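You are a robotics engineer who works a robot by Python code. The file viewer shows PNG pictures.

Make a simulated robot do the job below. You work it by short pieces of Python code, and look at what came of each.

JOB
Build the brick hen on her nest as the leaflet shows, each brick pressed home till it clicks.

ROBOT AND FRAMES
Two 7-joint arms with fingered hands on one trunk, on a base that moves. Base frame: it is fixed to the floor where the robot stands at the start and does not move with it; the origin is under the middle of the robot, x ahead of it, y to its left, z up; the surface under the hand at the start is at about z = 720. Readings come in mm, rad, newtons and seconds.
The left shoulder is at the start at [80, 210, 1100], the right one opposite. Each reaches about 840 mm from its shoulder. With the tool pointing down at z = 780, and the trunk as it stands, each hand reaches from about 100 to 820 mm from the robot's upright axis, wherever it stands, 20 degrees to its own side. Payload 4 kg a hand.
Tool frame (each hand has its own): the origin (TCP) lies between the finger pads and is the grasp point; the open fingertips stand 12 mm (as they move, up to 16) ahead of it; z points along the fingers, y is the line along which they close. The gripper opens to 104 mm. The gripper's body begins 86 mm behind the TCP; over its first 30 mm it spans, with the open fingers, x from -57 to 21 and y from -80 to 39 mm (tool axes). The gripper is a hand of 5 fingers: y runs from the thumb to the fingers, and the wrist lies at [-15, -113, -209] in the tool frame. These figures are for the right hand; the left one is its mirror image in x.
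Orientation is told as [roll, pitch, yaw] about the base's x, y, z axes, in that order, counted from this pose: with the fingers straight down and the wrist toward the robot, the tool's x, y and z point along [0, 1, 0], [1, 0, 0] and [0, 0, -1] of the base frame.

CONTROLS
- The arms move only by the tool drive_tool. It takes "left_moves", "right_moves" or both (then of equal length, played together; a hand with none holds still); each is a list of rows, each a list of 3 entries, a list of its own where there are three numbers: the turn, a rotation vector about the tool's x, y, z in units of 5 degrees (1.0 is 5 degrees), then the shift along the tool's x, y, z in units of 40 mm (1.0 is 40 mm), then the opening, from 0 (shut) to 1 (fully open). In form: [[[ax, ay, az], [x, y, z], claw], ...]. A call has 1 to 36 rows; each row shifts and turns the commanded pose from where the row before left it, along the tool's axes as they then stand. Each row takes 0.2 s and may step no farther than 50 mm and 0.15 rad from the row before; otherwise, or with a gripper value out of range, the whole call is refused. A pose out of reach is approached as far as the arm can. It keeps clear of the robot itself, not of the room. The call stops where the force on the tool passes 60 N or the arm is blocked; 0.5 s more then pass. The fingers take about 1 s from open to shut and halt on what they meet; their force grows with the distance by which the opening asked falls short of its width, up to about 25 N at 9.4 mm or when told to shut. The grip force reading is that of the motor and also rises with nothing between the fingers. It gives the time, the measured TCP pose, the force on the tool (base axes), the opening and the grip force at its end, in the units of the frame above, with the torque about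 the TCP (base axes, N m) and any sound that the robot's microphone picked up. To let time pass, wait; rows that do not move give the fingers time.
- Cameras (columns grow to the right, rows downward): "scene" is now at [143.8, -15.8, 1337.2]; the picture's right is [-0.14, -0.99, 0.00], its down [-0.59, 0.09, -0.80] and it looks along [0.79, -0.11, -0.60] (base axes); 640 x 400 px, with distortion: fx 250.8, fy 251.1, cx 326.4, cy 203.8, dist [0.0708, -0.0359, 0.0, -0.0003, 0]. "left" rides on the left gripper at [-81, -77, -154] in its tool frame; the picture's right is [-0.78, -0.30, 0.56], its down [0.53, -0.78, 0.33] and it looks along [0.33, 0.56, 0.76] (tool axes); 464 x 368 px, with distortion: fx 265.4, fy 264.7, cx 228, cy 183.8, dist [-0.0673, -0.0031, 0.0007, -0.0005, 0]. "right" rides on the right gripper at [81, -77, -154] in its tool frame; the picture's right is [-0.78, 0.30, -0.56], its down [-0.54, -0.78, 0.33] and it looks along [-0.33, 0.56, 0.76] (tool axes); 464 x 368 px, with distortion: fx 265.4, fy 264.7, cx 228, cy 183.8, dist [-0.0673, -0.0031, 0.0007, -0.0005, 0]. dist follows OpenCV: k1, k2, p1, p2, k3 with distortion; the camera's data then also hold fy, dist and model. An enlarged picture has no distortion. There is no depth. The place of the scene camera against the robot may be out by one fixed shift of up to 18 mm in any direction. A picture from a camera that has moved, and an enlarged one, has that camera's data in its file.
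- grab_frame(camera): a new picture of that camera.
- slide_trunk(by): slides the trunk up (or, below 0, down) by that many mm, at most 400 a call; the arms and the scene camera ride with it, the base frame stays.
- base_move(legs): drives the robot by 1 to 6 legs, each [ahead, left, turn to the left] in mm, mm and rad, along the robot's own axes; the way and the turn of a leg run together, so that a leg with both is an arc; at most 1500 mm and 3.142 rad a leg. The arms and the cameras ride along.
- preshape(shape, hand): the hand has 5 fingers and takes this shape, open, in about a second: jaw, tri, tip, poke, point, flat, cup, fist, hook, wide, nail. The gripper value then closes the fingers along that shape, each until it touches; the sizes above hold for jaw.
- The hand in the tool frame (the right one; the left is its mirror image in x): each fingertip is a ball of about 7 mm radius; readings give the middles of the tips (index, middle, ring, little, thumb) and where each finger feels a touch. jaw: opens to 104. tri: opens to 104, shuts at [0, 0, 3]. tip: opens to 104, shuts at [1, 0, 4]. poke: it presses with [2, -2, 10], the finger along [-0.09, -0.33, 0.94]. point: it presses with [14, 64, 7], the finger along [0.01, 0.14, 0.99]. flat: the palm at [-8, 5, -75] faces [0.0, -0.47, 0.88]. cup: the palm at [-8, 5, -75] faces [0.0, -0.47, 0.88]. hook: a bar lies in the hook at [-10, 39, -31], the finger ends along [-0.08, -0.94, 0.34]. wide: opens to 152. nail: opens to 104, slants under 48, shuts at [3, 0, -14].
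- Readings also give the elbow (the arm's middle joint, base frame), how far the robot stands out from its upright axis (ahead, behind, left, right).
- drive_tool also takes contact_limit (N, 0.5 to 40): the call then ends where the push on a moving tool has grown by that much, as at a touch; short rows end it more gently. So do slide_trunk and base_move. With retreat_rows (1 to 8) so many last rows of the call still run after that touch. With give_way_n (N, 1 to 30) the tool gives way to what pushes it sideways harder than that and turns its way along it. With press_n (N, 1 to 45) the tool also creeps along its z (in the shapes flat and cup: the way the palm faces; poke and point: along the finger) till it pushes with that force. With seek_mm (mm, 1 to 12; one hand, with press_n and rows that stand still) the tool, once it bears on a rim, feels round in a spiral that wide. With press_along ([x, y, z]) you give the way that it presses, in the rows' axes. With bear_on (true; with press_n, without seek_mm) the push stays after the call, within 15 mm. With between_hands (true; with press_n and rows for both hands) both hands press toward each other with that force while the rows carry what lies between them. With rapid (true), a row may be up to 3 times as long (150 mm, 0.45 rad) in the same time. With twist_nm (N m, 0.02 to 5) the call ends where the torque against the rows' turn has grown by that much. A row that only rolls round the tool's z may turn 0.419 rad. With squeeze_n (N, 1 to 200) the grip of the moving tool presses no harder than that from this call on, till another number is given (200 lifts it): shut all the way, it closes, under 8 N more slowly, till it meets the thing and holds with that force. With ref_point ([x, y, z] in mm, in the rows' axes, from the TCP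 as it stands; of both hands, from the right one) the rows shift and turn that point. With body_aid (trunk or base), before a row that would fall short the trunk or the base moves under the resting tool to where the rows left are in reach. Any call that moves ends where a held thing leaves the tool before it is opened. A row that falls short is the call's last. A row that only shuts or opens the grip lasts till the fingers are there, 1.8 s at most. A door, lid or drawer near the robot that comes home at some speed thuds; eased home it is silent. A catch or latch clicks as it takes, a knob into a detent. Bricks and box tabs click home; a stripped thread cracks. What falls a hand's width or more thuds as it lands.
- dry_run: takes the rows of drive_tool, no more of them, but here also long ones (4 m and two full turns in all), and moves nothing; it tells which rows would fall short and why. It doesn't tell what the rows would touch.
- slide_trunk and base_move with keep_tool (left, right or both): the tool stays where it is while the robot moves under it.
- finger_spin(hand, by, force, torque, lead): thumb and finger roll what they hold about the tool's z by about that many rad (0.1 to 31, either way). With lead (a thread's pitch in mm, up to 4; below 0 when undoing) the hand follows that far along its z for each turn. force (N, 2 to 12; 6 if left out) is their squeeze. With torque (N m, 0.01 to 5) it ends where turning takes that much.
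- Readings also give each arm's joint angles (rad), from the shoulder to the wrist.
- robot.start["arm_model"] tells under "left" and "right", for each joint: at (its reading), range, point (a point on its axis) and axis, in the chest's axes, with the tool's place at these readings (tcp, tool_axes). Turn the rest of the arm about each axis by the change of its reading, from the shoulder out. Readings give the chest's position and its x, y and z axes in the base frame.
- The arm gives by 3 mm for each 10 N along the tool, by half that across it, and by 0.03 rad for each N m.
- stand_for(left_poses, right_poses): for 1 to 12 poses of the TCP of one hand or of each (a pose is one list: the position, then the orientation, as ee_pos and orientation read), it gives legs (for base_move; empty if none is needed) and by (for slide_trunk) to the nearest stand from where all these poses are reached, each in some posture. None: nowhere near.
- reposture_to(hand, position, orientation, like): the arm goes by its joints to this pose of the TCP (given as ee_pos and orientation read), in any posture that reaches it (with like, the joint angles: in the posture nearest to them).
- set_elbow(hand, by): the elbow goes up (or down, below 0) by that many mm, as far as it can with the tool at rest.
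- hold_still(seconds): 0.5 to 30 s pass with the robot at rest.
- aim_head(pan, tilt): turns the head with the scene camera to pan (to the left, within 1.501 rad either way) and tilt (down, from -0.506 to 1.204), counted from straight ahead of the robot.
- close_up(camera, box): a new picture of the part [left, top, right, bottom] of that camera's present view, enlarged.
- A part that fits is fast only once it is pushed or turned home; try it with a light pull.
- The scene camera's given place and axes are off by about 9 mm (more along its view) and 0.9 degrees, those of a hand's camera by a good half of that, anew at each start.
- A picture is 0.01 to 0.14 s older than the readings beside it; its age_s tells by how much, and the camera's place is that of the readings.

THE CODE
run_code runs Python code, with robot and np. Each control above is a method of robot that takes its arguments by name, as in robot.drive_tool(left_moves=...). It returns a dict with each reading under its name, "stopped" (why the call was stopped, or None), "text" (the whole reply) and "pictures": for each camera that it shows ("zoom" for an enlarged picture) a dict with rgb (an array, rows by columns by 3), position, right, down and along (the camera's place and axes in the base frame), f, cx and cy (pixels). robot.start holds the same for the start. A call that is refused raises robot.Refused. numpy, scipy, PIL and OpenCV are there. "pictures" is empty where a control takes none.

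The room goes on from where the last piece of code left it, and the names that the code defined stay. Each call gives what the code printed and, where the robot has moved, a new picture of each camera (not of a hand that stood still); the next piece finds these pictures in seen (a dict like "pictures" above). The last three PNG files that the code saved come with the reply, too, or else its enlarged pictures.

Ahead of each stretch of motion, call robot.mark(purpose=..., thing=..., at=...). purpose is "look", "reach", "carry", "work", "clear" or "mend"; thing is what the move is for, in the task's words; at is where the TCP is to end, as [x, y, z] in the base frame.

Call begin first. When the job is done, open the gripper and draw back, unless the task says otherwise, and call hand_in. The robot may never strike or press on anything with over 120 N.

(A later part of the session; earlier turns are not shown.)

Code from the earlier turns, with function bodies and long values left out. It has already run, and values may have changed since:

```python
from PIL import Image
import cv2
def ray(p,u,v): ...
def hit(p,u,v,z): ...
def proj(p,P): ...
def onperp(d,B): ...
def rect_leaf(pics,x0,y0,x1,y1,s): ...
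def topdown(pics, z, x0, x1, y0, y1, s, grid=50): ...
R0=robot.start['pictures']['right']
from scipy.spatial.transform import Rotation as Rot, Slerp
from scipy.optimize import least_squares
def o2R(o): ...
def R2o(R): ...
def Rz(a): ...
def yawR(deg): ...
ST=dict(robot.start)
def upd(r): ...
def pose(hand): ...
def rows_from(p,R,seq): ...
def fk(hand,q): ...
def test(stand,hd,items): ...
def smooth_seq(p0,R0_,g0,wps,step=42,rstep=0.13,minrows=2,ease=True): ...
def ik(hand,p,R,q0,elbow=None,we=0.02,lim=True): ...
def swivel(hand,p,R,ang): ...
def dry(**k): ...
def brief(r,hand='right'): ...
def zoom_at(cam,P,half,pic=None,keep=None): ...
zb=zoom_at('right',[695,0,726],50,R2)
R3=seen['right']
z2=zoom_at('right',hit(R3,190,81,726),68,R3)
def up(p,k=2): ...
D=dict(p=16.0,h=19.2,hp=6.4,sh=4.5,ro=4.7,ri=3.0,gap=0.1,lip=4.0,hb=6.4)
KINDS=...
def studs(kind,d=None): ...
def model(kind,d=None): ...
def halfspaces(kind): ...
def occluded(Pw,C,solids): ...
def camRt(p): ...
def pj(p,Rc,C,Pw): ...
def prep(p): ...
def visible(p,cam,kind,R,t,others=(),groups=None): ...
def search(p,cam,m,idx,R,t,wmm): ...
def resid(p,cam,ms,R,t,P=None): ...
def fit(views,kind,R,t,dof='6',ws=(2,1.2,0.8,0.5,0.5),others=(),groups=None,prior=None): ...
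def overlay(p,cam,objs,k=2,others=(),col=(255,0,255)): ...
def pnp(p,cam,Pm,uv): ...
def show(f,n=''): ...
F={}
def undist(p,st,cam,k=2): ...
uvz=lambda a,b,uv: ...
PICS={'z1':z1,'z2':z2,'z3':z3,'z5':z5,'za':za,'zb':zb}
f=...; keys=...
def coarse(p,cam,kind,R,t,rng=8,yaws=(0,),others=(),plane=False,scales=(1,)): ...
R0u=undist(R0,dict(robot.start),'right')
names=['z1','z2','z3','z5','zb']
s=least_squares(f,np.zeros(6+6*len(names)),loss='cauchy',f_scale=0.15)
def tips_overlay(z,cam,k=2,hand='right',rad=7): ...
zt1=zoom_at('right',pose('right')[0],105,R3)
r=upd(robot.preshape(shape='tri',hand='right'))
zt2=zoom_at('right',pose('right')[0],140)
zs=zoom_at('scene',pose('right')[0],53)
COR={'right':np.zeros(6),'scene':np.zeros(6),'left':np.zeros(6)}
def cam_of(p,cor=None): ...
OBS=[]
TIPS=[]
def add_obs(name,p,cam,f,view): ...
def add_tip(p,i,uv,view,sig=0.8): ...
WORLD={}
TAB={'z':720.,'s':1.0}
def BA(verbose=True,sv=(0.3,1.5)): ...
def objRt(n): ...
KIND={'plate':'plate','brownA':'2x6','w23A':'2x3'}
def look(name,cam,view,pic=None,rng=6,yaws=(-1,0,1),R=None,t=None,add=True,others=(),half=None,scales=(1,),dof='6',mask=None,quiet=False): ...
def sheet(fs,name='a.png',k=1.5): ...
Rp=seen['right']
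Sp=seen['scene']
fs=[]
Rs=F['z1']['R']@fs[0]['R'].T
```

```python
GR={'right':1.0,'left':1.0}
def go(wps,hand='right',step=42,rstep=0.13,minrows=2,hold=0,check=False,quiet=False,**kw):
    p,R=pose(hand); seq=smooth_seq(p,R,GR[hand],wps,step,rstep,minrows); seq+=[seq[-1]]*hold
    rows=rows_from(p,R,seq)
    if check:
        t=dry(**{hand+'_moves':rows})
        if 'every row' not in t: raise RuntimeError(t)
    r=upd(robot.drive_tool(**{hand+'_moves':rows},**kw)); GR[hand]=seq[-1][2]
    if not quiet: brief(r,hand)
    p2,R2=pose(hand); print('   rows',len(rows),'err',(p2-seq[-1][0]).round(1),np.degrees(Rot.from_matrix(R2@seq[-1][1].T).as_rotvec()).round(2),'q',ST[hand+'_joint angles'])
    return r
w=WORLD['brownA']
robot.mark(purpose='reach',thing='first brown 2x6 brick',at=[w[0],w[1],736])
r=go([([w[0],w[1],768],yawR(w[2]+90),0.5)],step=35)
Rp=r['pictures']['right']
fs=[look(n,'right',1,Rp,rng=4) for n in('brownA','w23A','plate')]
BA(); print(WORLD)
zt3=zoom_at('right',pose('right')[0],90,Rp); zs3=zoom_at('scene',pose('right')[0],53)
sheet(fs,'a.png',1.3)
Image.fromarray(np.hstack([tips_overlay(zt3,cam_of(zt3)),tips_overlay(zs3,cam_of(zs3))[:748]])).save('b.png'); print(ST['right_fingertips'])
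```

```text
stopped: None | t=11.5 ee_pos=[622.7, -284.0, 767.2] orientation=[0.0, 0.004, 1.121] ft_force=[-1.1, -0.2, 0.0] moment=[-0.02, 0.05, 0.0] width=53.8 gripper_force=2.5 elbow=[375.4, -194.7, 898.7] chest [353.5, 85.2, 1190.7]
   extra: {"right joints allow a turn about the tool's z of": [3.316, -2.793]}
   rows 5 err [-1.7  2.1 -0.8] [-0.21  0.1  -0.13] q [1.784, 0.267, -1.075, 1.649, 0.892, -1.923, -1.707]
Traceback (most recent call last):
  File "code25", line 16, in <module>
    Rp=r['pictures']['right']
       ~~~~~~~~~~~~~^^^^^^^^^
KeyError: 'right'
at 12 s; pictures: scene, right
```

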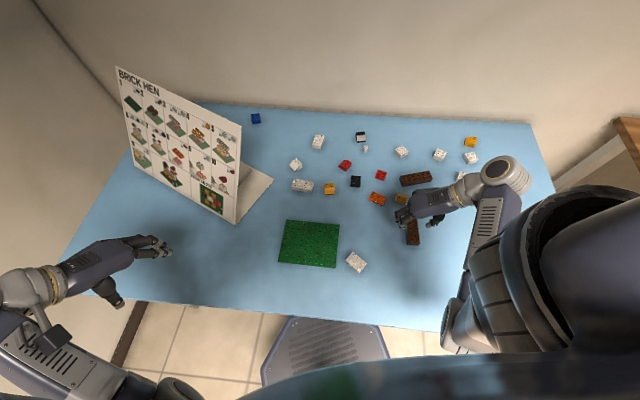

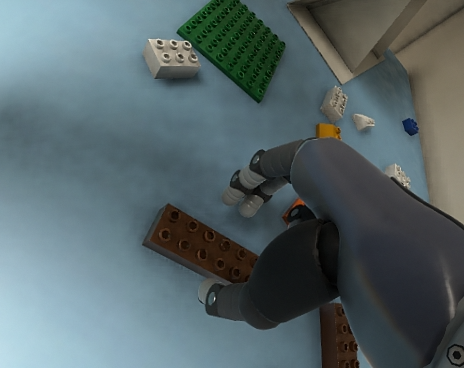

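```python
RINT=dict(R0)
def handmask(z,cm):
    h,w=z['rgb'].shape[:2]; m=np.zeros((h,w),np.uint8)
    def cv_(pts):
        K=np.array([[265.4,0,228],[0,264.7,183.8],[0,0,1.]]); xy=cv2.undistortPoints(np.array(pts,float)[:,None],K,np.array(RINT['dist'],float))[:,0]
        return xy*z['f']+[z['cx'],z['cy']]
    cv2.fillPoly(m,[cv_([(294,138),(330,135),(360,158),(464,213),(464,368),(360,368),(340,297),(280,324),(262,332),(243,324),(241,285),(253,253),(278,230),(296,220),(288,180)]).round().astype(np.int32)],1)
    st=z['st']; p=np.array(st['right_ee_pos']);R=o2R(st['right_orientation']); T_=np.array(st['right_fingertips'])
    for i in (0,1,4):
        if T_[i][2]<-25: continue
        chain=[T_[i],T_[i]+([0,9,-15] if i<4 else [0,-13,-19])]
        uv=pj(z,cm[0],cm[1],np.array(chain)@R.T+p); uv=np.vstack([uv,cv_([(262,300)] if i==4 else [(262,165),(296,158)] if i==0 else [(296,180)])])
        rad=8.0*z['f']/np.linalg.norm(p+R@T_[i]-cm[1])
        for j in range(len(uv)-1): cv2.line(m,tuple(uv[j].round().astype(int)),tuple(uv[j+1].round().astype(int)),1,int(2*rad*(1.0 if j==0 else 1.25)))
    return m>0
Rp=seen['right']
fs=[look(n,'right',1,Rp,rng=4,mask=handmask) for n in('brownA','w23A','plate')]
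BA(); print(WORLD)
zt3=zoom_at('right',pose('right')[0],90,Rp); zs3=zoom_at('scene',pose('right')[0],53)
sheet(fs,'a.png',1.3)
Image.fromarray(np.hstack([tips_overlay(zt3,cam_of(zt3)),tips_overlay(zs3,cam_of(zs3))[:748,200:1100]])).save('b.png'); print(ST['right_fingertips'])
```

```text
brownA@right 2x6 [ 624.62 -286.93  722.58] yaw -25.75 tilt [-0.05  0.15] inl 0.95 med 0.049 548
w23A@right 2x3 [594.82 -94.86 721.46] yaw 25.61 tilt [-0.1   0.09] inl 0.93 med 0.061 363
plate@right plate [ 6.9690e+02 -4.3000e-01  7.2172e+02] yaw -118.46 tilt [0.01 0.12] inl 0.76 med 0.161 1985
right [ 0.8 -3.4  2.1  6.2 -6.3 10. ] sd [0.5 0.8 1.3 3.1 2.1 4.1]
scene [  8.8  -4.1 -15.8 -20.8  -8.6  -6.2] sd [2.1 1.4 2.6 1.7 3.  4.8]
z,s [722.4  -5.2] [1.4 4.1]
[0.8, 1.0, 3.6, 1.4, 2.3, 1.5, 1.5, 2.6, 0.9, 0.2, 1.0, 1.4, 0.7, 0.6, 2.4, 1.8, 0.8]
('right', 0) [ 0.3 -0.   0.2 -0.6  0.2 -0.5]
('right', 1) [-0.3  0.1 -0.2  1.4  0.3  0.5]
('scene', 0) [ 0.  -0.1  0.  -1.  -0.1  0. ]
{'plate': array([ 696.0763317 ,   -1.34915562, -118.45076172]), 'brownA': array([ 624.23617124, -286.32345901,  -25.69185125]), 'w23A': array([594.31791799, -95.82922495,  25.70450697])}
[[8.1, 34.3, 4.3], [-9.1, 34.1, 4.0], [-24.9, -6.8, -56.4], [-35.4, -7.7, -62.3], [-0.1, -33.9, 2.8]]
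at 12 s; pictures: a.png, b.png
```

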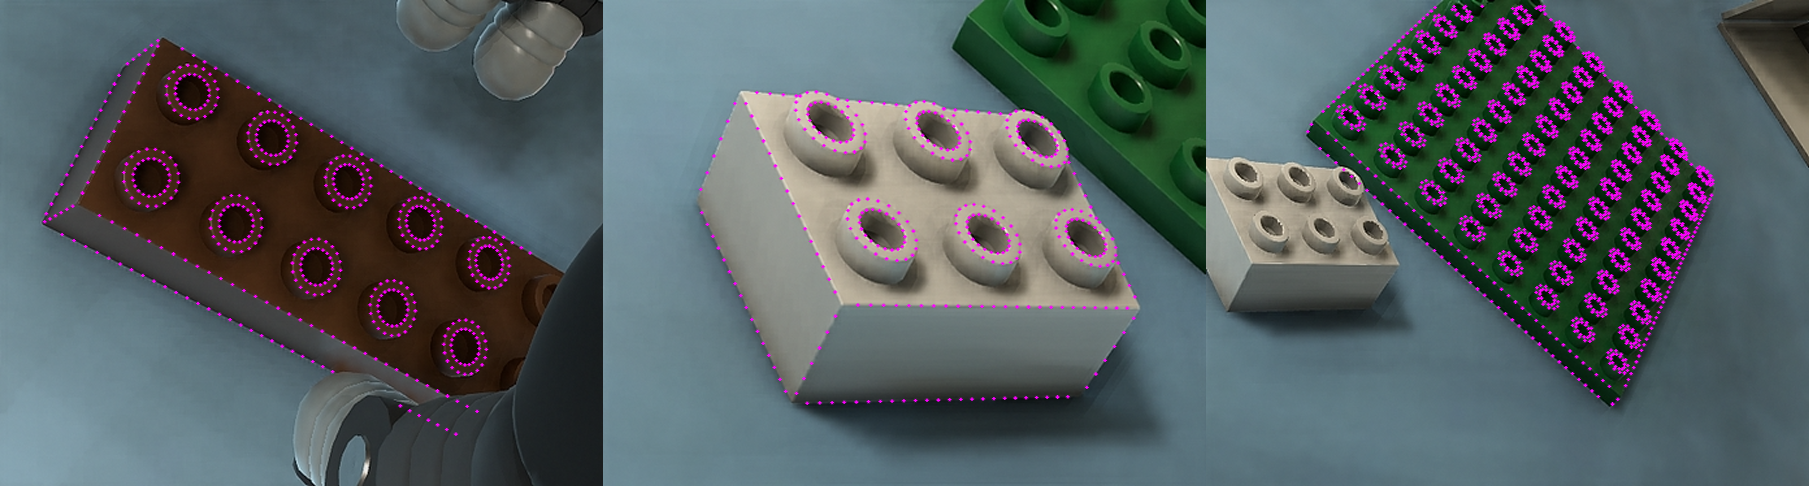

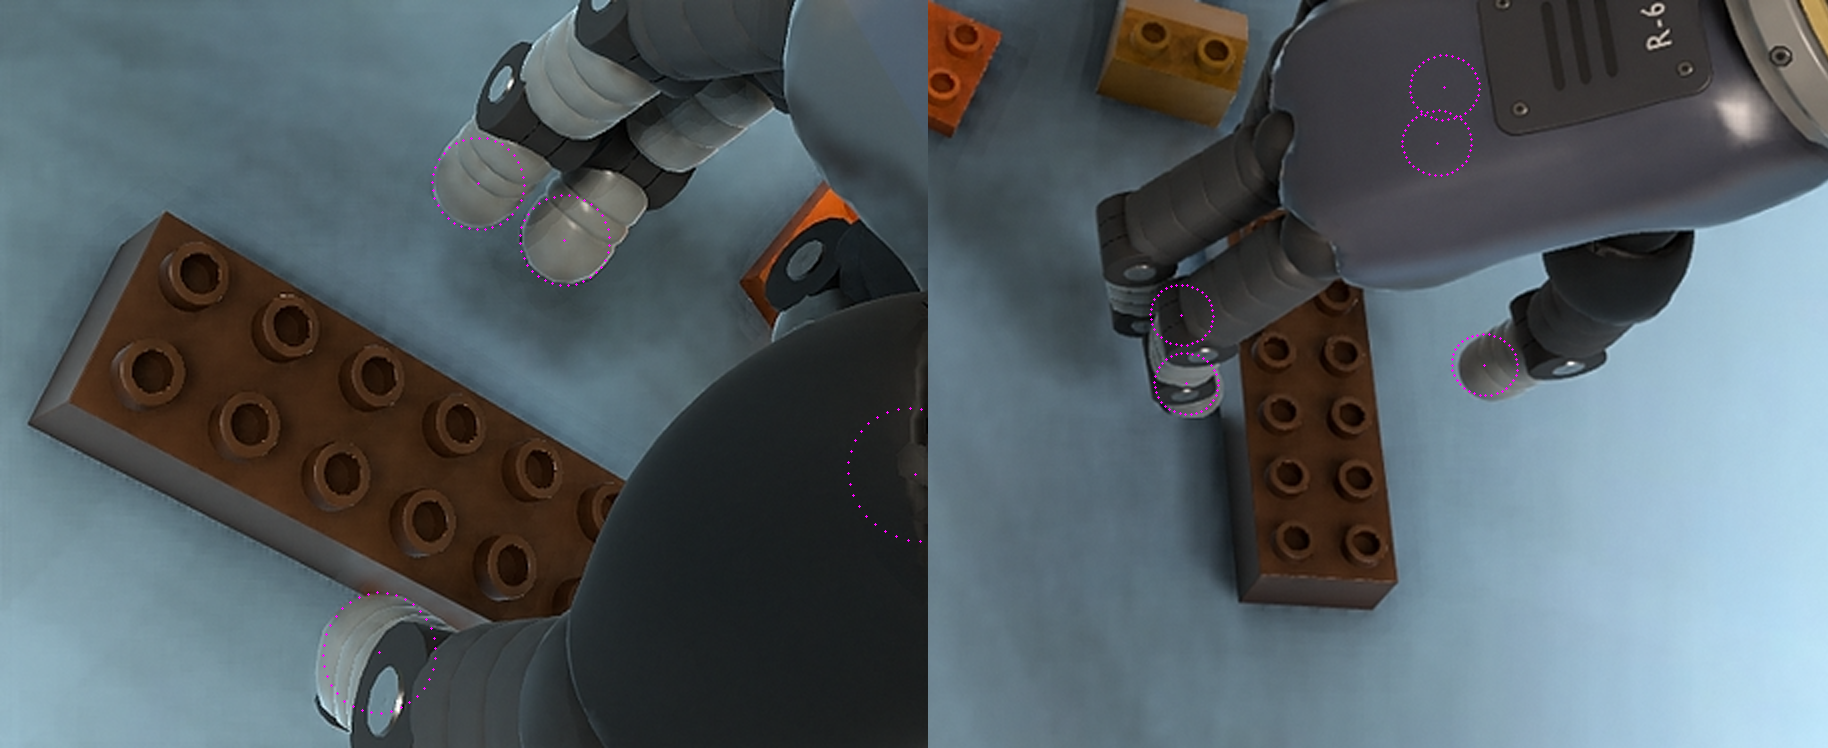

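```python
w=WORLD['brownA']
r=go([([w[0],w[1],TAB['z']+16],yawR(w[2]+90),0.46)],step=15)
def grip(g,hand='right',n=1,**kw):
    r=upd(robot.drive_tool(**{hand+'_moves':[[[0,0,0],[0,0,0],float(g)]]*n},**kw)); GR[hand]=g; brief(r,hand); print('   tips',r[hand+'_fingertips']); return r
r=grip(0)
f=look('brownA','right',2,rng=3,mask=handmask,add=False)
def inhand(f):
    p,R=pose('right'); t=f['cam'][1]+(f['t']-f['cam'][1])*TAB['s']; Rb=R.T@f['R']; tb=R.T@(t-p)
    print('   in hand',tb.round(2),Rot.from_matrix(np.diag([1,-1,-1.]).T@Rb).as_euler('xyz',degrees=True).round(2)); return Rb,tb
HB=inhand(f); sheet([f],'a.png',2)
```

```text
stopped: None | t=12.6 ee_pos=[624.5, -287.8, 739.1] orientation=[0.002, -0.005, 1.126] ft_force=[-0.3, 0.4, 0.1] moment=[-0.03, 0.02, 0.02] width=48.4 gripper_force=0.0 elbow=[387.9, -182.9, 895.6] chest [353.5, 85.1, 1190.0]
   extra: {"right joints allow a turn about the tool's z of": [3.316, -2.793]}
   rows 4 err [ 0.3 -1.5  0.7] [ 0.31 -0.02  0.21] q [1.67, 0.22, -0.927, 1.553, 0.81, -1.895, -1.813]
stopped: None | t=14.1 ee_pos=[624.5, -287.7, 739.5] orientation=[0.002, -0.004, 1.126] ft_force=[0.1, -0.3, -0.5] moment=[-0.03, 0.01, 0.01] width=25.9 gripper_force=24.9 elbow=[387.9, -182.9, 895.6] chest [353.6, 85.2, 1190.0]
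   extra: {'left_mean force': [0.22, 0.07, -0.15], 'right_mean force': [-0.13, 0.19, 0.16], 'right_touch': [[9.1, 14.4, 4.2], [-9.8, 14.1, 3.1], None, None, [0.7, -17.3, 3.2]], "right joints allow a turn about the tool's z of": [3.316, -2.793]}
   tips [[8.9, 18.8, 4.8], [-9.0, 18.5, 3.8], [-25.2, -7.0, -56.6], [-35.6, -7.7, -63.0], [0.2, -21.8, 2.3]]
brownA@right 2x6 [ 622.2  -289.54  721.05] yaw -23.54 tilt [0.04 0.45] inl 0.95 med 0.056 415
   in hand [ 1.67 -3.08 17.55] [  -0.67   -0.25 -178.06]
at 14 s; pictures: scene, right, a.png
```

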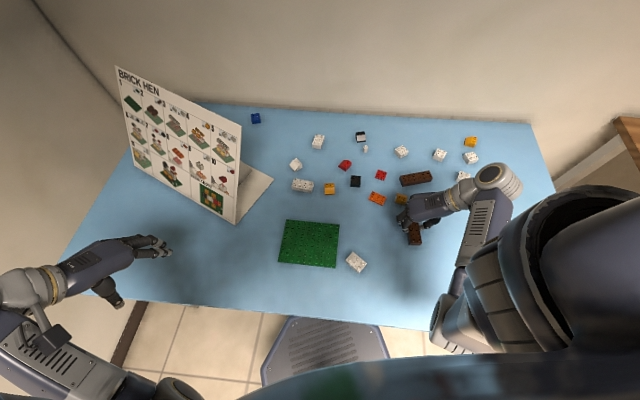

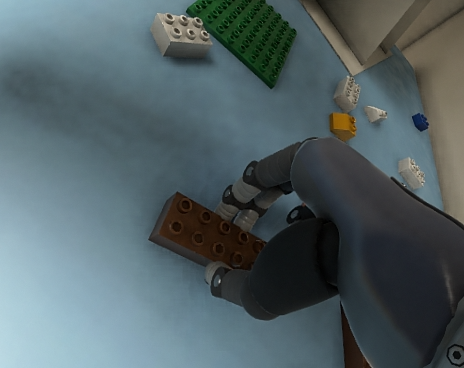

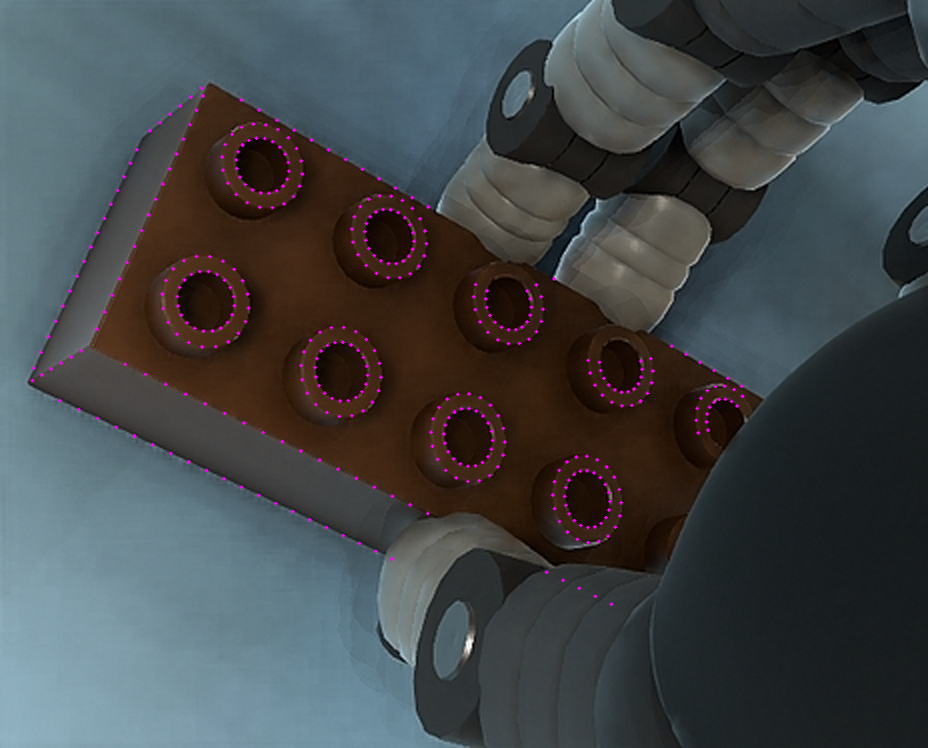

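```python
def cell(c,r_,z,yaw=0):
    Rw,tw=objRt('plate'); s=TAB['s']
    return Rw@Rz(np.radians(yaw)),tw+Rw@(np.array([(c-4.5)*16,(3.5-r_)*16,z])*s)
def flat_inhand(f):
    p,R=pose('right'); t=f['cam'][1]+(f['t']-f['cam'][1])*TAB['s']; return R.T@Rz(np.radians(f['yaw'])),R.T@(t-p)
def tool_for(Rw,tw,HB): R=Rw@HB[0].T; return tw-R@HB[1],R
HB=flat_inhand(f)
TG=(2.5,3.5,D['hb'],90)
pt,Rt=tool_for(*cell(*TG),HB); p,R=pose('right'); print(pt,R2o(Rt))
robot.mark(purpose='carry',thing='first brown 2x6 brick',at=pt.tolist())
d=(pt-p)*[1,1,0]
r=go([(p+[0,0,25],R,0),(p+d*0.12+[0,0,52],R,0),(pt-d*0.15+[0,0,45],Rt,0),(pt+[0,0,25],Rt,0),(pt+[0,0,11],Rt,0)],step=36,check=True)
Rp=robot.grab_frame(camera='right')['pictures']['right']
p,R=pose('right')
fb=look('brownA','right',3,Rp,R=R@HB[0],t=p+R@HB[1],rng=3,mask=handmask,add=False); inhand(fb)
fp=look('plate','right',3,Rp,rng=4,mask=handmask,others=[('2x6',fb['R'],fb['t'])])
def rel(fb,fp,TG):
    t=fp['R'].T@(fb['t']-fp['t'])-np.array([(TG[0]-4.5)*16,(3.5-TG[1])*16,TG[2]]); e=Rot.from_matrix(fp['R'].T@fb['R']@Rz(np.radians(-TG[3]))).as_euler('xyz',degrees=True)
    print('   brick - target (plate axes):',t.round(2),e.round(2)); return t,e
rel(fb,fp,TG); sheet([fb,fp],'a.png',2)
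```

```text
[714.23133882  28.37479884 745.96650291] [ 0.002      -0.004       1.04030946]
stopped: None | t=17.8 ee_pos=[714.9, 26.7, 755.2] orientation=[-0.002, -0.004, 1.038] ft_force=[-0.4, -0.2, -0.5] moment=[-0.02, -0.01, 0.01] width=21.9 gripper_force=24.9 elbow=[373.8, -36.8, 905.9] chest [352.9, 86.6, 1189.5]
   extra: {'right_touch': [[9.5, 14.4, 4.0], [-8.1, 14.5, 4.0], None, None, [1.5, -17.1, 3.0]], "right joints allow a turn about the tool's z of": [0.349, -0.524]}
   rows 13 err [ 0.7 -1.7 -1.8] [-0.12 -0.2  -0.13] q [1.306, -0.312, -1.337, 1.787, 0.286, -1.433, -1.159]
brownA@right 2x6 [713.67  24.32 738.98] yaw -29.34 tilt [-0.61  0.64] inl 0.95 med 0.054 414
   in hand [ 0.3  -3.1  15.33] [  -0.49   -0.72 -178.81]
plate@right plate [698.85  -0.87 722.27] yaw -118.42 tilt [0.05 0.08] inl 0.79 med 0.111 1091
   brick - target (plate axes): [ 2.82  1.05 10.76] [ 0.84 -0.17 -0.93]
at 18 s; pictures: scene, right, a.png
```

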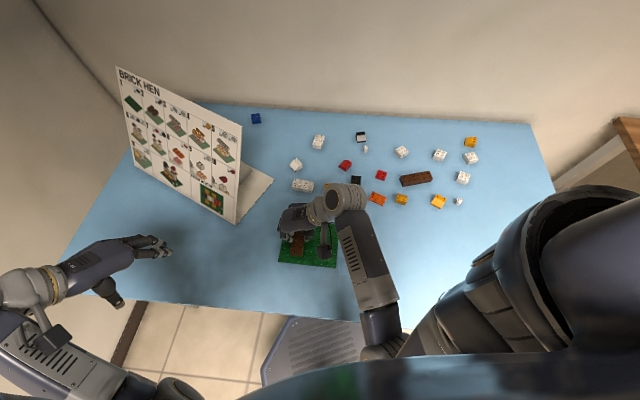

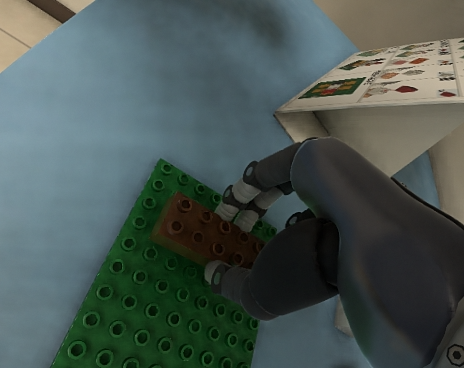

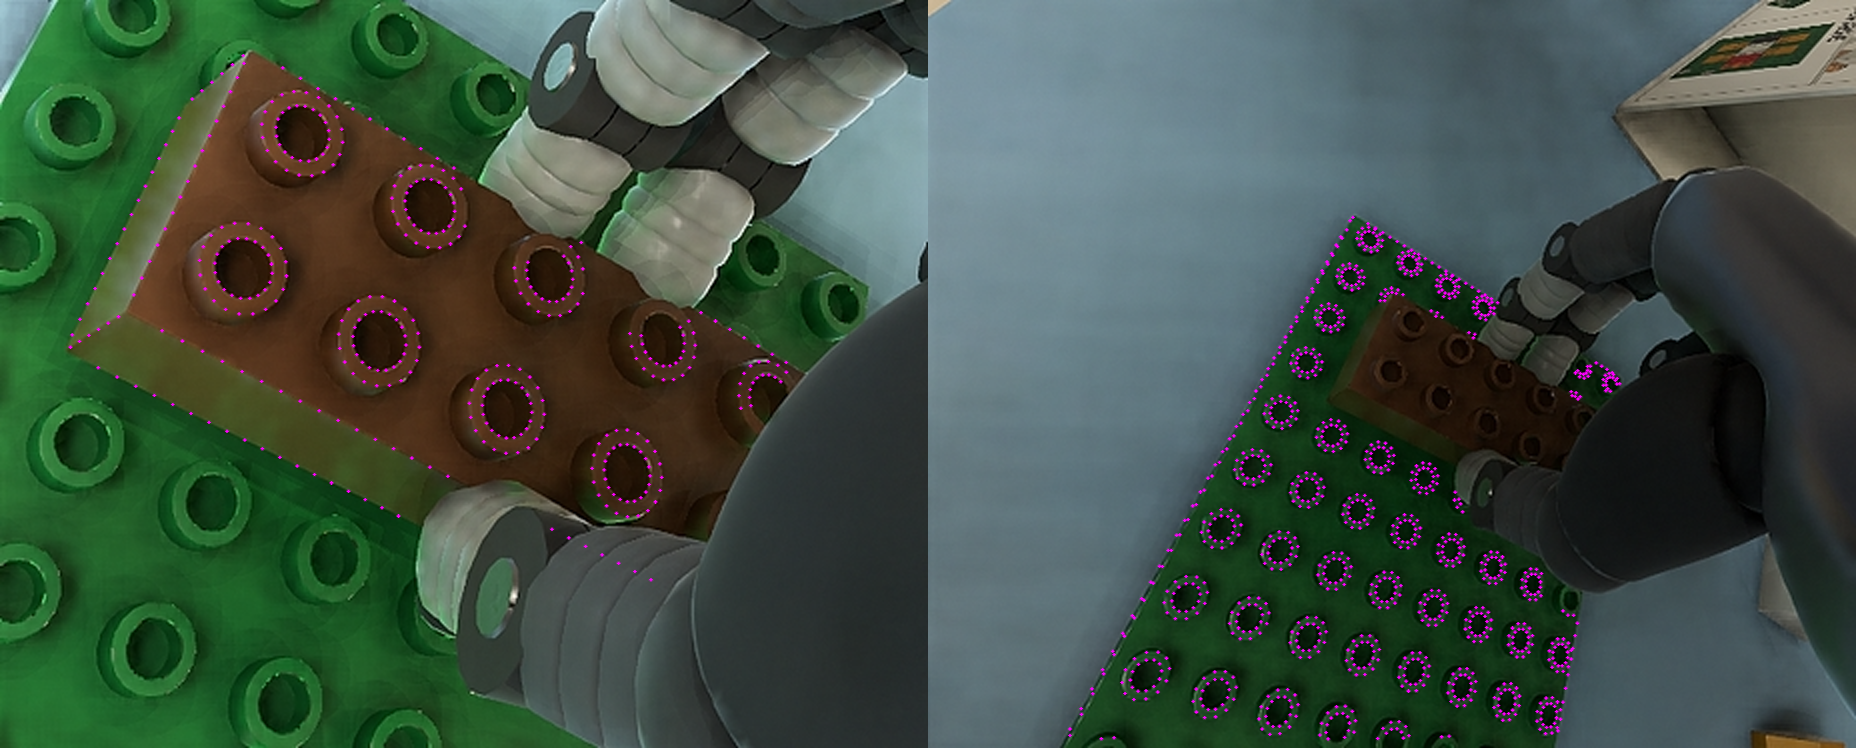

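```python
def corrected(fb,fp,TG,dz,tilt=True):
    """tool pose that puts the held brick dz above its place, from one picture's two fits"""
    p,R=pose('right'); C=fb['cam'][1]; s=TAB['s']
    tb=C+(fb['t']-C)*s; tp=C+(fp['t']-C)*s
    tw=tp+fp['R']@(np.array([(TG[0]-4.5)*16,(3.5-TG[1])*16,TG[2]])*s+[0,0,dz]); Rw=fp['R']@Rz(np.radians(TG[3]))
    dR=Rw@fb['R'].T
    if not tilt: dR=Rz(Rot.from_matrix(dR).as_rotvec()[2])
    return tw+dR@(p-tb),dR@R
def both(name,TG,HB,view=None,placed=(),k=2):
    Rp=robot.grab_frame(camera='right')['pictures']['right']; p,R=pose('right')
    fb=look(name,'right',view,Rp,R=R@HB[0],t=p+R@HB[1],rng=3,mask=handmask,add=False); H2=inhand(fb)
    fp=look('plate','right',view,Rp,rng=4,mask=handmask,others=[(KIND[name],fb['R'],fb['t'])]+list(placed),add=view is not None)
    rel(fb,fp,TG); sheet([fb,fp],'a.png',k); return fb,fp,H2
HB=inhand(fb)
pt,Rt=corrected(fb,fp,TG,5.5)
r=go([(pt,Rt,0)],minrows=2,contact_limit=5)
fb,fp,HB=both('brownA',TG,HB,k=1.2)
```

```text
in hand [ 0.3  -3.1  15.33] [  -0.49   -0.72 -178.81]
stopped: None | t=18.9 ee_pos=[716.3, 31.8, 751.5] orientation=[0.011, -0.01, 1.056] ft_force=[1.1, -0.5, 0.7] moment=[0.0, -0.02, 0.01] width=21.9 gripper_force=25.5 elbow=[380.3, -41.7, 906.8] chest [353.0, 86.6, 1189.5]
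   extra: {'right_touch': [[8.4, 14.1, 4.0], [-8.8, 14.3, 4.5], None, None, [1.1, -17.0, 2.7]], "right joints allow a turn about the tool's z of": [0.349, -0.524]}
   rows 3 err [0.9 2.3 1.5] [ 0.11 -0.18  0.11] q [1.328, -0.302, -1.367, 1.761, 0.305, -1.431, -1.164]
brownA@right 2x6 [713.1   28.44 734.12] yaw -28.46 tilt [-0.22 -0.14] inl 0.96 med 0.055 424
   in hand [ 1.36 -5.03 16.46] [  -0.36   -0.74 -178.96]
plate@right plate [698.03  -1.11 721.81] yaw -118.55 tilt [ 0.07 -0.03] inl 0.77 med 0.121 1009
   brick - target (plate axes): [-1.16 -0.9   6.32] [0.2  0.24 0.09]
at 19 s; pictures: scene, right, a.png
```

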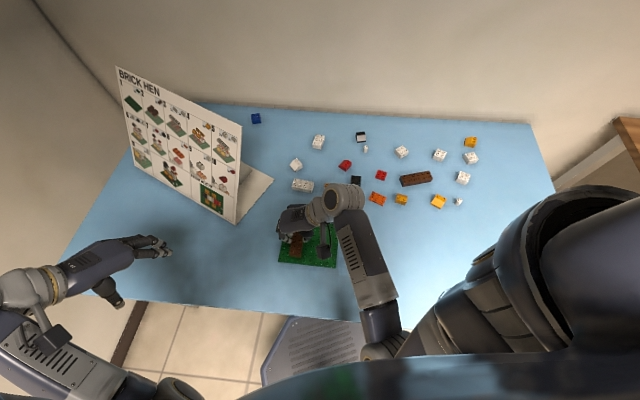

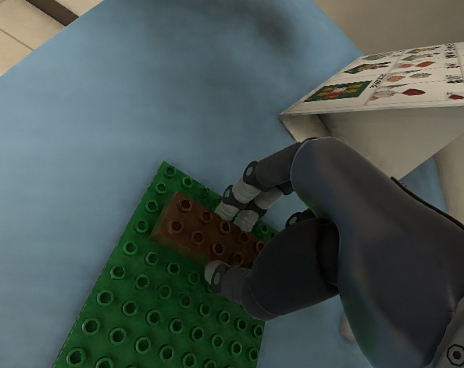

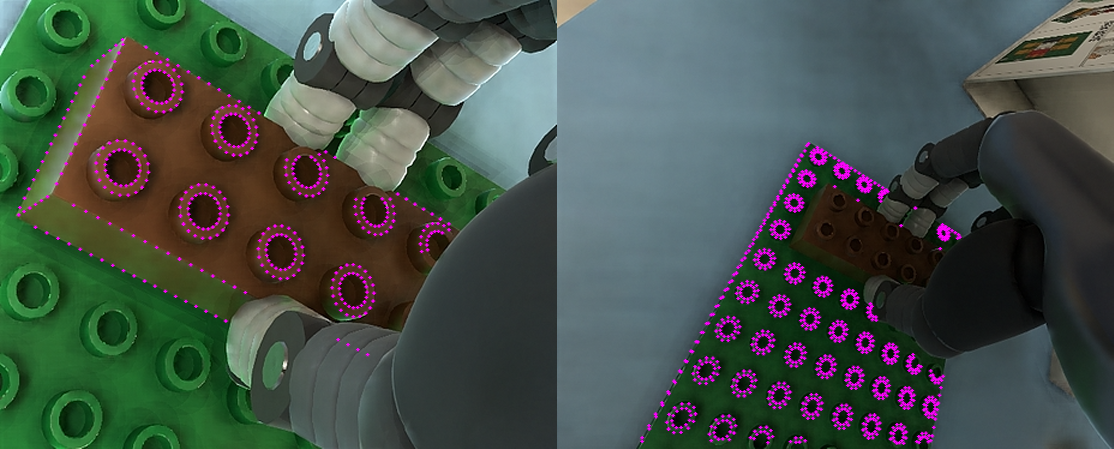

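```python
for z in (R0u,zb,z2,zt1,zt2,zt3,f['z'],fb['z'],fp['z']):
    st=z['st']; p=np.array(st['right_ee_pos']);R=o2R(st['right_orientation']); Rc,C=camRt(z)
    print(st['t'],(R.T@(C-p)).round(2),Rot.from_matrix(R.T@Rc).as_rotvec().round(4),C,z.get('age_s'))
r=robot.grab_frame(camera='right'); print(r.keys()); print(r['text']); print(r['pictures']['right']['position'],seen['right']['position'])
```

```text
0.0 [  82.33  -76.18 -153.59] [-0.675   0.6744  2.5072] [ 365.8  -61.9 1044.8] None
6.6 [  80.61  -77.1  -153.75] [-0.6733  0.6706  2.5063] [ 200.4 -383.9 1018. ] 0.03
9.1 [  80.33  -76.94 -153.7 ] [-0.6729  0.6726  2.505 ] [ 512.6 -315.4 1019.2] 0.021
9.1 [  80.33  -76.94 -153.7 ] [-0.6729  0.6726  2.505 ] [ 512.6 -315.4 1019.2] 0.021
10.0 [  81.35  -75.5  -152.94] [-0.673   0.672   2.5063] [ 515.9 -314.6 1017.6] 0.021
11.5 [  80.92  -75.89 -154.5 ] [-0.6731  0.671   2.5078] [ 517.1 -316.6  922. ] 0.021
14.1 [  82.18  -76.08 -153.14] [-0.6735  0.671   2.5056] [ 517.6 -321.7  892.5] 0.022
18.9 [  82.04  -78.02 -154.29] [-0.6741  0.671   2.5076] [607.2   2.1 905.9] 0.023
18.9 [  82.04  -78.02 -154.29] [-0.6741  0.671   2.5076] [607.2   2.1 905.9] 0.023
dict_keys(['stopped', 'text', 'taken', 'pictures'])
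taken
[607.2   2.1 905.9] [607.2   2.1 905.9]
at 19 s; pictures: none, as the robot has not moved
```

```python
pt,Rt=corrected(fb,fp,TG,2.0,tilt=False)
r=go([(pt,Rt,0)],minrows=2,contact_limit=4)
fb,fp,HB=both('brownA',TG,HB,k=1.2)
```

```text
stopped: None | t=19.9 ee_pos=[715.3, 30.5, 747.5] orientation=[0.009, -0.011, 1.056] ft_force=[0.2, 0.0, 3.7] moment=[-0.04, 0.0, 0.04] width=22.0 gripper_force=25.6 elbow=[376.7, -40.3, 904.3] chest [352.8, 86.6, 1189.6]
   extra: {'right_touch': [[9.1, 14.3, 4.8], [-8.7, 13.3, 3.9], None, None, [1.1, -16.4, 2.9]], "right joints allow a turn about the tool's z of": [0.349, -0.349]}
   rows 3 err [-1.2  0.1  0.3] [-0.01 -0.13  0.09] q [1.323, -0.3, -1.354, 1.754, 0.309, -1.421, -1.171]
brownA@right 2x6 [714.59  26.6  732.91] yaw -28.55 tilt [-0.27 -0.1 ] inl 0.93 med 0.056 409
   in hand [-1.01 -4.26 13.65] [  -0.43   -0.69 -179.05]
plate@right plate [699.03  -1.48 723.31] yaw -118.47 tilt [0.06 0.12] inl 0.76 med 0.12 1023
   brick - target (plate axes): [-0.09  0.3   3.67] [ 0.19  0.35 -0.08]
at 20 s; pictures: scene, a.png
```

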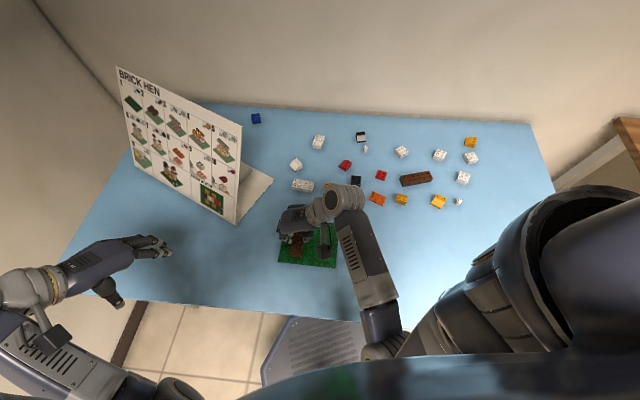

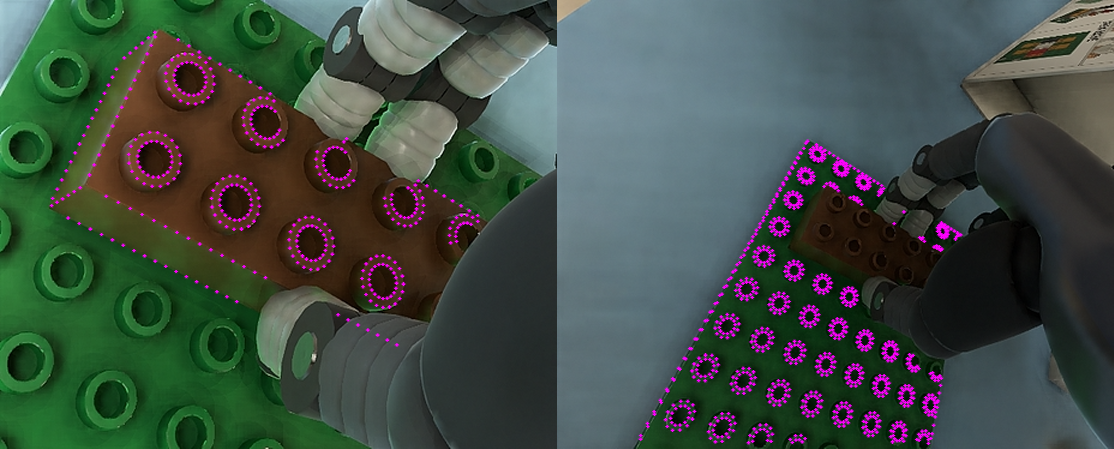

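```python
MT=np.array([81,-77,-154.]); MR=Rot.from_rotvec([-0.6735,0.6713,2.5067]).as_matrix()
def tcp_from(z):
    Rc,C=camRt(z); R=Rc@MR.T; return C-R@MT,R
def inhand(f,quiet=False):
    p,R=tcp_from(f['z']); t=f['cam'][1]+(f['t']-f['cam'][1])*TAB['s']; Rb=R.T@f['R']; tb=R.T@(t-p)
    if not quiet: print('   in hand',tb.round(2),Rot.from_matrix(np.diag([1,-1,-1.]).T@Rb).as_euler('xyz',degrees=True).round(2))
    return Rb,tb
inhand(f);inhand(fb)
robot.mark(purpose='work',thing='first brown 2x6 brick',at=(pose('right')[0]-[0,0,4]).tolist())
r=upd(robot.drive_tool(right_moves=[[[0,0,0],[0,0,0],0]]*5,press_n=25)); print(r['text'])
fb,fp,HB=both('brownA',TG,HB,k=1.2)
```

```text
in hand [ 0.5  -4.04 16.71] [  -0.65   -0.22 -178.11]
   in hand [ 0.38 -3.86 16.58] [  -0.33   -0.62 -178.99]
t: 21.1
left_ee_pos: [707.1, 342.7, 879.6]
left_orientation: [0.006, -0.006, -0.881]
left_ft_force: [-0.5, -0.7, -0.3]
left_mean force: [-0.06, -0.17, 0.06]
left_moment: [0.0, 0.0, -0.01]
left_width: 103.6
left_gripper_force: 0.1
left_shape: jaw
left_fingertips: [[-6.3, 57.8, 3.4], [10.5, 59.9, 4.2], [28.4, 60.5, -0.1], [43.1, 57.1, -18.0], [-0.1, -59.6, 2.3]]
left_joint angles: [1.272, 0.157, -0.548, 2.091, 0.827, -2.009, -1.065]
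left_elbow: [453.0, 319.6, 893.2]
right_ee_pos: [716.0, 30.4, 746.7]
right_orientation: [0.009, -0.011, 1.052]
right_ft_force: [2.2, -1.2, 24.8]
right_mean force: [1.57, -0.94, 18.7]
right_moment: [0.0, 0.01, -0.03]
right_width: 22.7
right_gripper_force: 25.0
right_shape: tri
right_fingertips: [[8.9, 18.8, 4.8], [-9.2, 17.9, 3.7], [-25.0, -3.9, -65.1], [-37.1, -4.2, -71.3], [0.1, -22.6, 3.6]]
right_touch: [[8.8, 14.6, 4.1], [-9.4, 14.2, 3.2], -, -, [0.5, -16.8, 3.4]]
right_joint angles: [1.321, -0.297, -1.356, 1.744, 0.314, -1.412, -1.168]
right_elbow: [380.3, -46.9, 903.3]
right joints allow a turn about the tool's z of: [0.349, -0.524]
trunk travel left (down, up): [-565.0, 275.0]
robot x, y, heading: [350.1, 87.9, -0.091]
stands out: [434.0, 270.0, 438.0, 288.0]
chest position: [351.6, 86.4, 1190.7]
chest axes: [[0.9955, -0.0947, 0.0001], [0.0947, 0.9955, -0.0007], [0.0, 0.0007, 1.0]]
head pan, tilt: [-0.3, 1.051]
brownA@right 2x6 [713.92  27.33 730.06] yaw -28.6 tilt [-0.35 -0.01] inl 0.96 med 0.058 417
   in hand [ 0.14 -4.05 15.11] [  -0.5    -0.8  -178.82]
plate@right plate [698.34  -0.76 721.05] yaw -118.53 tilt [0.06 0.03] inl 0.8 med 0.109 1020
   brick - target (plate axes): [-0.11  0.26  3.04] [ 0.34  0.22 -0.07]
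at 21 s; pictures: scene, a.png
```

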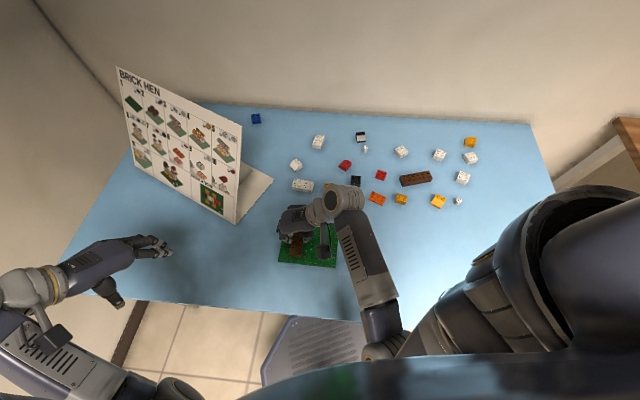

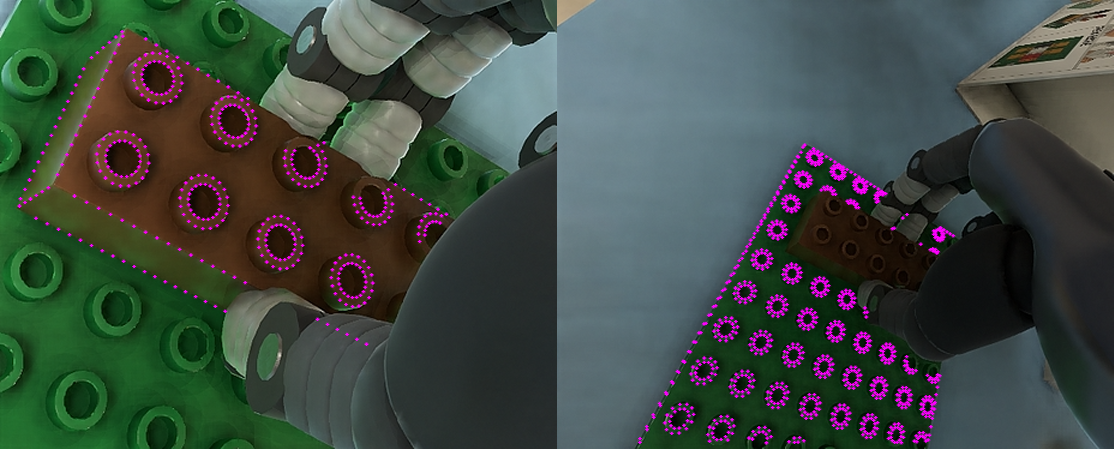

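```python
r=upd(robot.drive_tool(right_moves=[[[0,0,0],[0,0,0],0]]*5,press_n=40)); brief(r)
fb,fp,HB=both('brownA',TG,HB,k=1.2)
```

```text
stopped: None | t=22.2 ee_pos=[715.8, 30.0, 741.9] orientation=[0.007, -0.011, 1.053] ft_force=[2.6, -2.5, 39.8] moment=[-0.2, 0.15, 0.01] width=24.0 gripper_force=24.5 elbow=[375.9, -45.7, 903.7] chest [351.8, 86.6, 1189.7]
   extra: {'left_mean force': [0.04, 0.01, 0.23], 'right_mean force': [1.33, -2.02, 32.61], 'right_touch': [[8.8, 13.1, 3.8], [-9.1, 13.0, 1.7], None, None, [1.2, -19.6, 3.6]], "right joints allow a turn about the tool's z of": [0.349, -0.524], 'heard': 'click'}
brownA@right 2x6 [714.36  28.6  727.75] yaw -28.47 tilt [-0.08 -0.13] inl 0.96 med 0.055 381
   in hand [ 0.1  -4.92 13.3 ] [  -0.59   -0.36 -178.74]
plate@right plate [6.9885e+02 4.9000e-01 7.2171e+02] yaw -118.43 tilt [0.12 0.08] inl 0.76 med 0.121 988
   brick - target (plate axes): [-0.1   0.25  0.12] [ 0.07  0.28 -0.04]
at 22 s; pictures: scene, right, a.png
```

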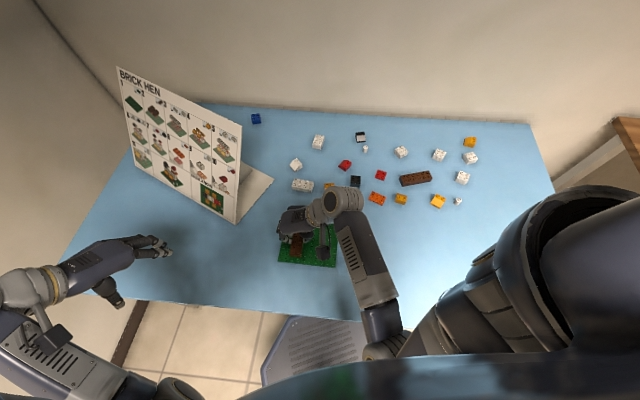

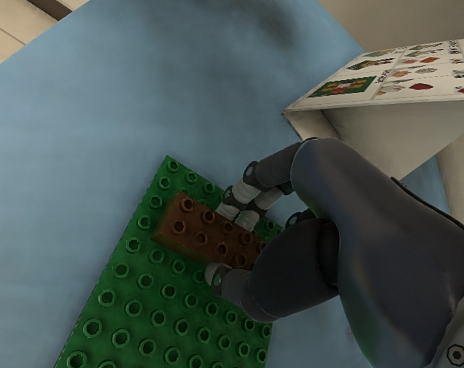

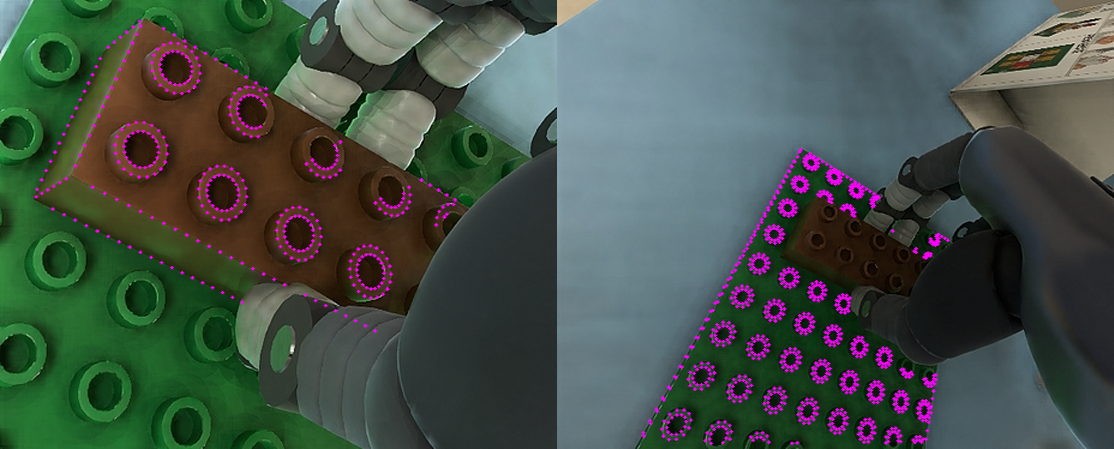

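```python
PLACED=[('brownA',TG)]
def corrpic(pic,cam):
    pic=dict(pic); pic['cam']=cam; Rc,C=cam_of(pic); pic.update(position=C,right=Rc[:,0],down=Rc[:,1],along=Rc[:,2]); return pic
Sp=seen['scene']; Sc=corrpic(Sp,'scene')
L_={'brownB':('2x6',415,179,82),'w24':('2x4',301,186,52),'w23B':('2x3',318,142,-31),'wslope':('slope',295,164,104),'kslope':('slope',361,136,174),'egg1':('egg',365,149,0),'rslope':('slope',345,165,27),
'rplate':('p2x2',380,175,45),'oplate':('p2x3',377,198,40),'yB':('slope',401,200,-30),'w22a':('2x2',401,151,0),'w22b':('2x2',439,154,45),'w22c':('2x2',471,158,0),'w22d':('2x2',463,177,45),'yC':('slope',470,142,49),'yD':('slope',438,201,120),'egg2':('egg',458,201,0)}
def zs_(C): return C[2]+(TAB['z']-C[2])/TAB['s']
def real(f): return f['cam'][1]+(f['t']-f['cam'][1])*TAB['s']
FS={}
for n,(k,u,v,y) in L_.items():
    KIND[n]=k; P=hit(Sc,u,v,TAB['z']+D[KINDS[k][2]]*0.7); P[2]=zs_(Sc['position'])
    f=look(n,'scene',9,Sp,R=Rz(np.radians(y)),t=P,rng=9,yaws=(0,) if k=='egg' else range(-45,46,5),add=False,dof='xy' if k=='egg' else 'xyyaw')
    FS[n]=f; WORLD[n]=np.array([*real(f)[:2],f['yaw']])
def tiles(fs,name='a.png',cols=6,size=300):
    ims=[]
    for f in fs:
        im=overlay(f['z'],f['cam'],[(f['kind'],f['R'],f['t'])],3,f.get('others',())); uv=pj(f['z'],*f['cam'],model(f['kind'])['P']@f['R'].T+f['t'])*3
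        c=(uv.min(0)+uv.max(0))/2; h=(uv.max(0)-uv.min(0)).max()*0.65
        M=np.array([[size/2/h,0,size/2-c[0]*size/2/h],[0,size/2/h,size/2-c[1]*size/2/h]]); ims.append(cv2.warpAffine(im,M,(size,size),flags=cv2.INTER_AREA))
    while len(ims)%cols: ims.append(np.zeros_like(ims[0]))
    Image.fromarray(np.vstack([np.hstack(ims[i:i+cols]) for i in range(0,len(ims),cols)])).save(name)
tiles(list(FS.values()))
```

```text
brownB@scene 2x6 [ 768.78 -389.32  718.91] yaw 79.43 tilt [0. 0.] inl 0.85 med 0.128 666
w24@scene 2x4 [880.97 -45.45 718.91] yaw 54.35 tilt [0. 0.] inl 0.85 med 0.093 482
w23B@scene 2x3 [1032.46 -157.62  718.91] yaw -36.16 tilt [0. 0.] inl 0.74 med 0.134 373
wslope@scene slope [966.96 -50.91 718.91] yaw 106.3 tilt [0. 0.] inl 0.6 med 0.175 210
kslope@scene slope [ 996.2  -304.88  718.91] yaw 166.44 tilt [0. 0.] inl 0.54 med 0.204 205
egg1@scene egg [ 939.42 -295.52  718.91] yaw 0.0 tilt [0. 0.] inl 0.64 med 0.159 83
rslope@scene slope [ 906.99 -203.23  718.91] yaw 29.21 tilt [0. 0.] inl 0.64 med 0.118 214
rplate@scene p2x2 [ 826.93 -297.09  718.91] yaw 44.84 tilt [0. 0.] inl 0.87 med 0.103 244
oplate@scene p2x3 [ 752.86 -245.44  718.91] yaw 39.33 tilt [0. 0.] inl 0.88 med 0.075 348
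yB@scene slope [ 723.56 -311.6   718.91] yaw -42.08 tilt [0. 0.] inl 0.69 med 0.154 214
w22a@scene 2x2 [ 881.83 -401.68  718.91] yaw 8.98 tilt [0. 0.] inl 0.73 med 0.156 274
w22b@scene 2x2 [ 820.12 -511.12  718.91] yaw 35.96 tilt [0. 0.] inl 0.61 med 0.179 246
w22c@scene 2x2 [ 771.43 -596.25  718.91] yaw -7.58 tilt [0. 0.] inl 0.6 med 0.203 269
w22d@scene 2x2 [ 714.88 -526.38  718.91] yaw 39.28 tilt [0. 0.] inl 0.62 med 0.161 268
yC@scene slope [ 830.96 -641.01  718.91] yaw 46.24 tilt [0. 0.] inl 0.49 med 0.234 206
yD@scene slope [ 671.59 -408.14  718.91] yaw 121.46 tilt [0. 0.] inl 0.58 med 0.182 188
egg2@scene egg [ 648.67 -461.2   718.91] yaw 0.0 tilt [0. 0.] inl 0.65 med 0.166 84
at 22 s; pictures: a.png
```

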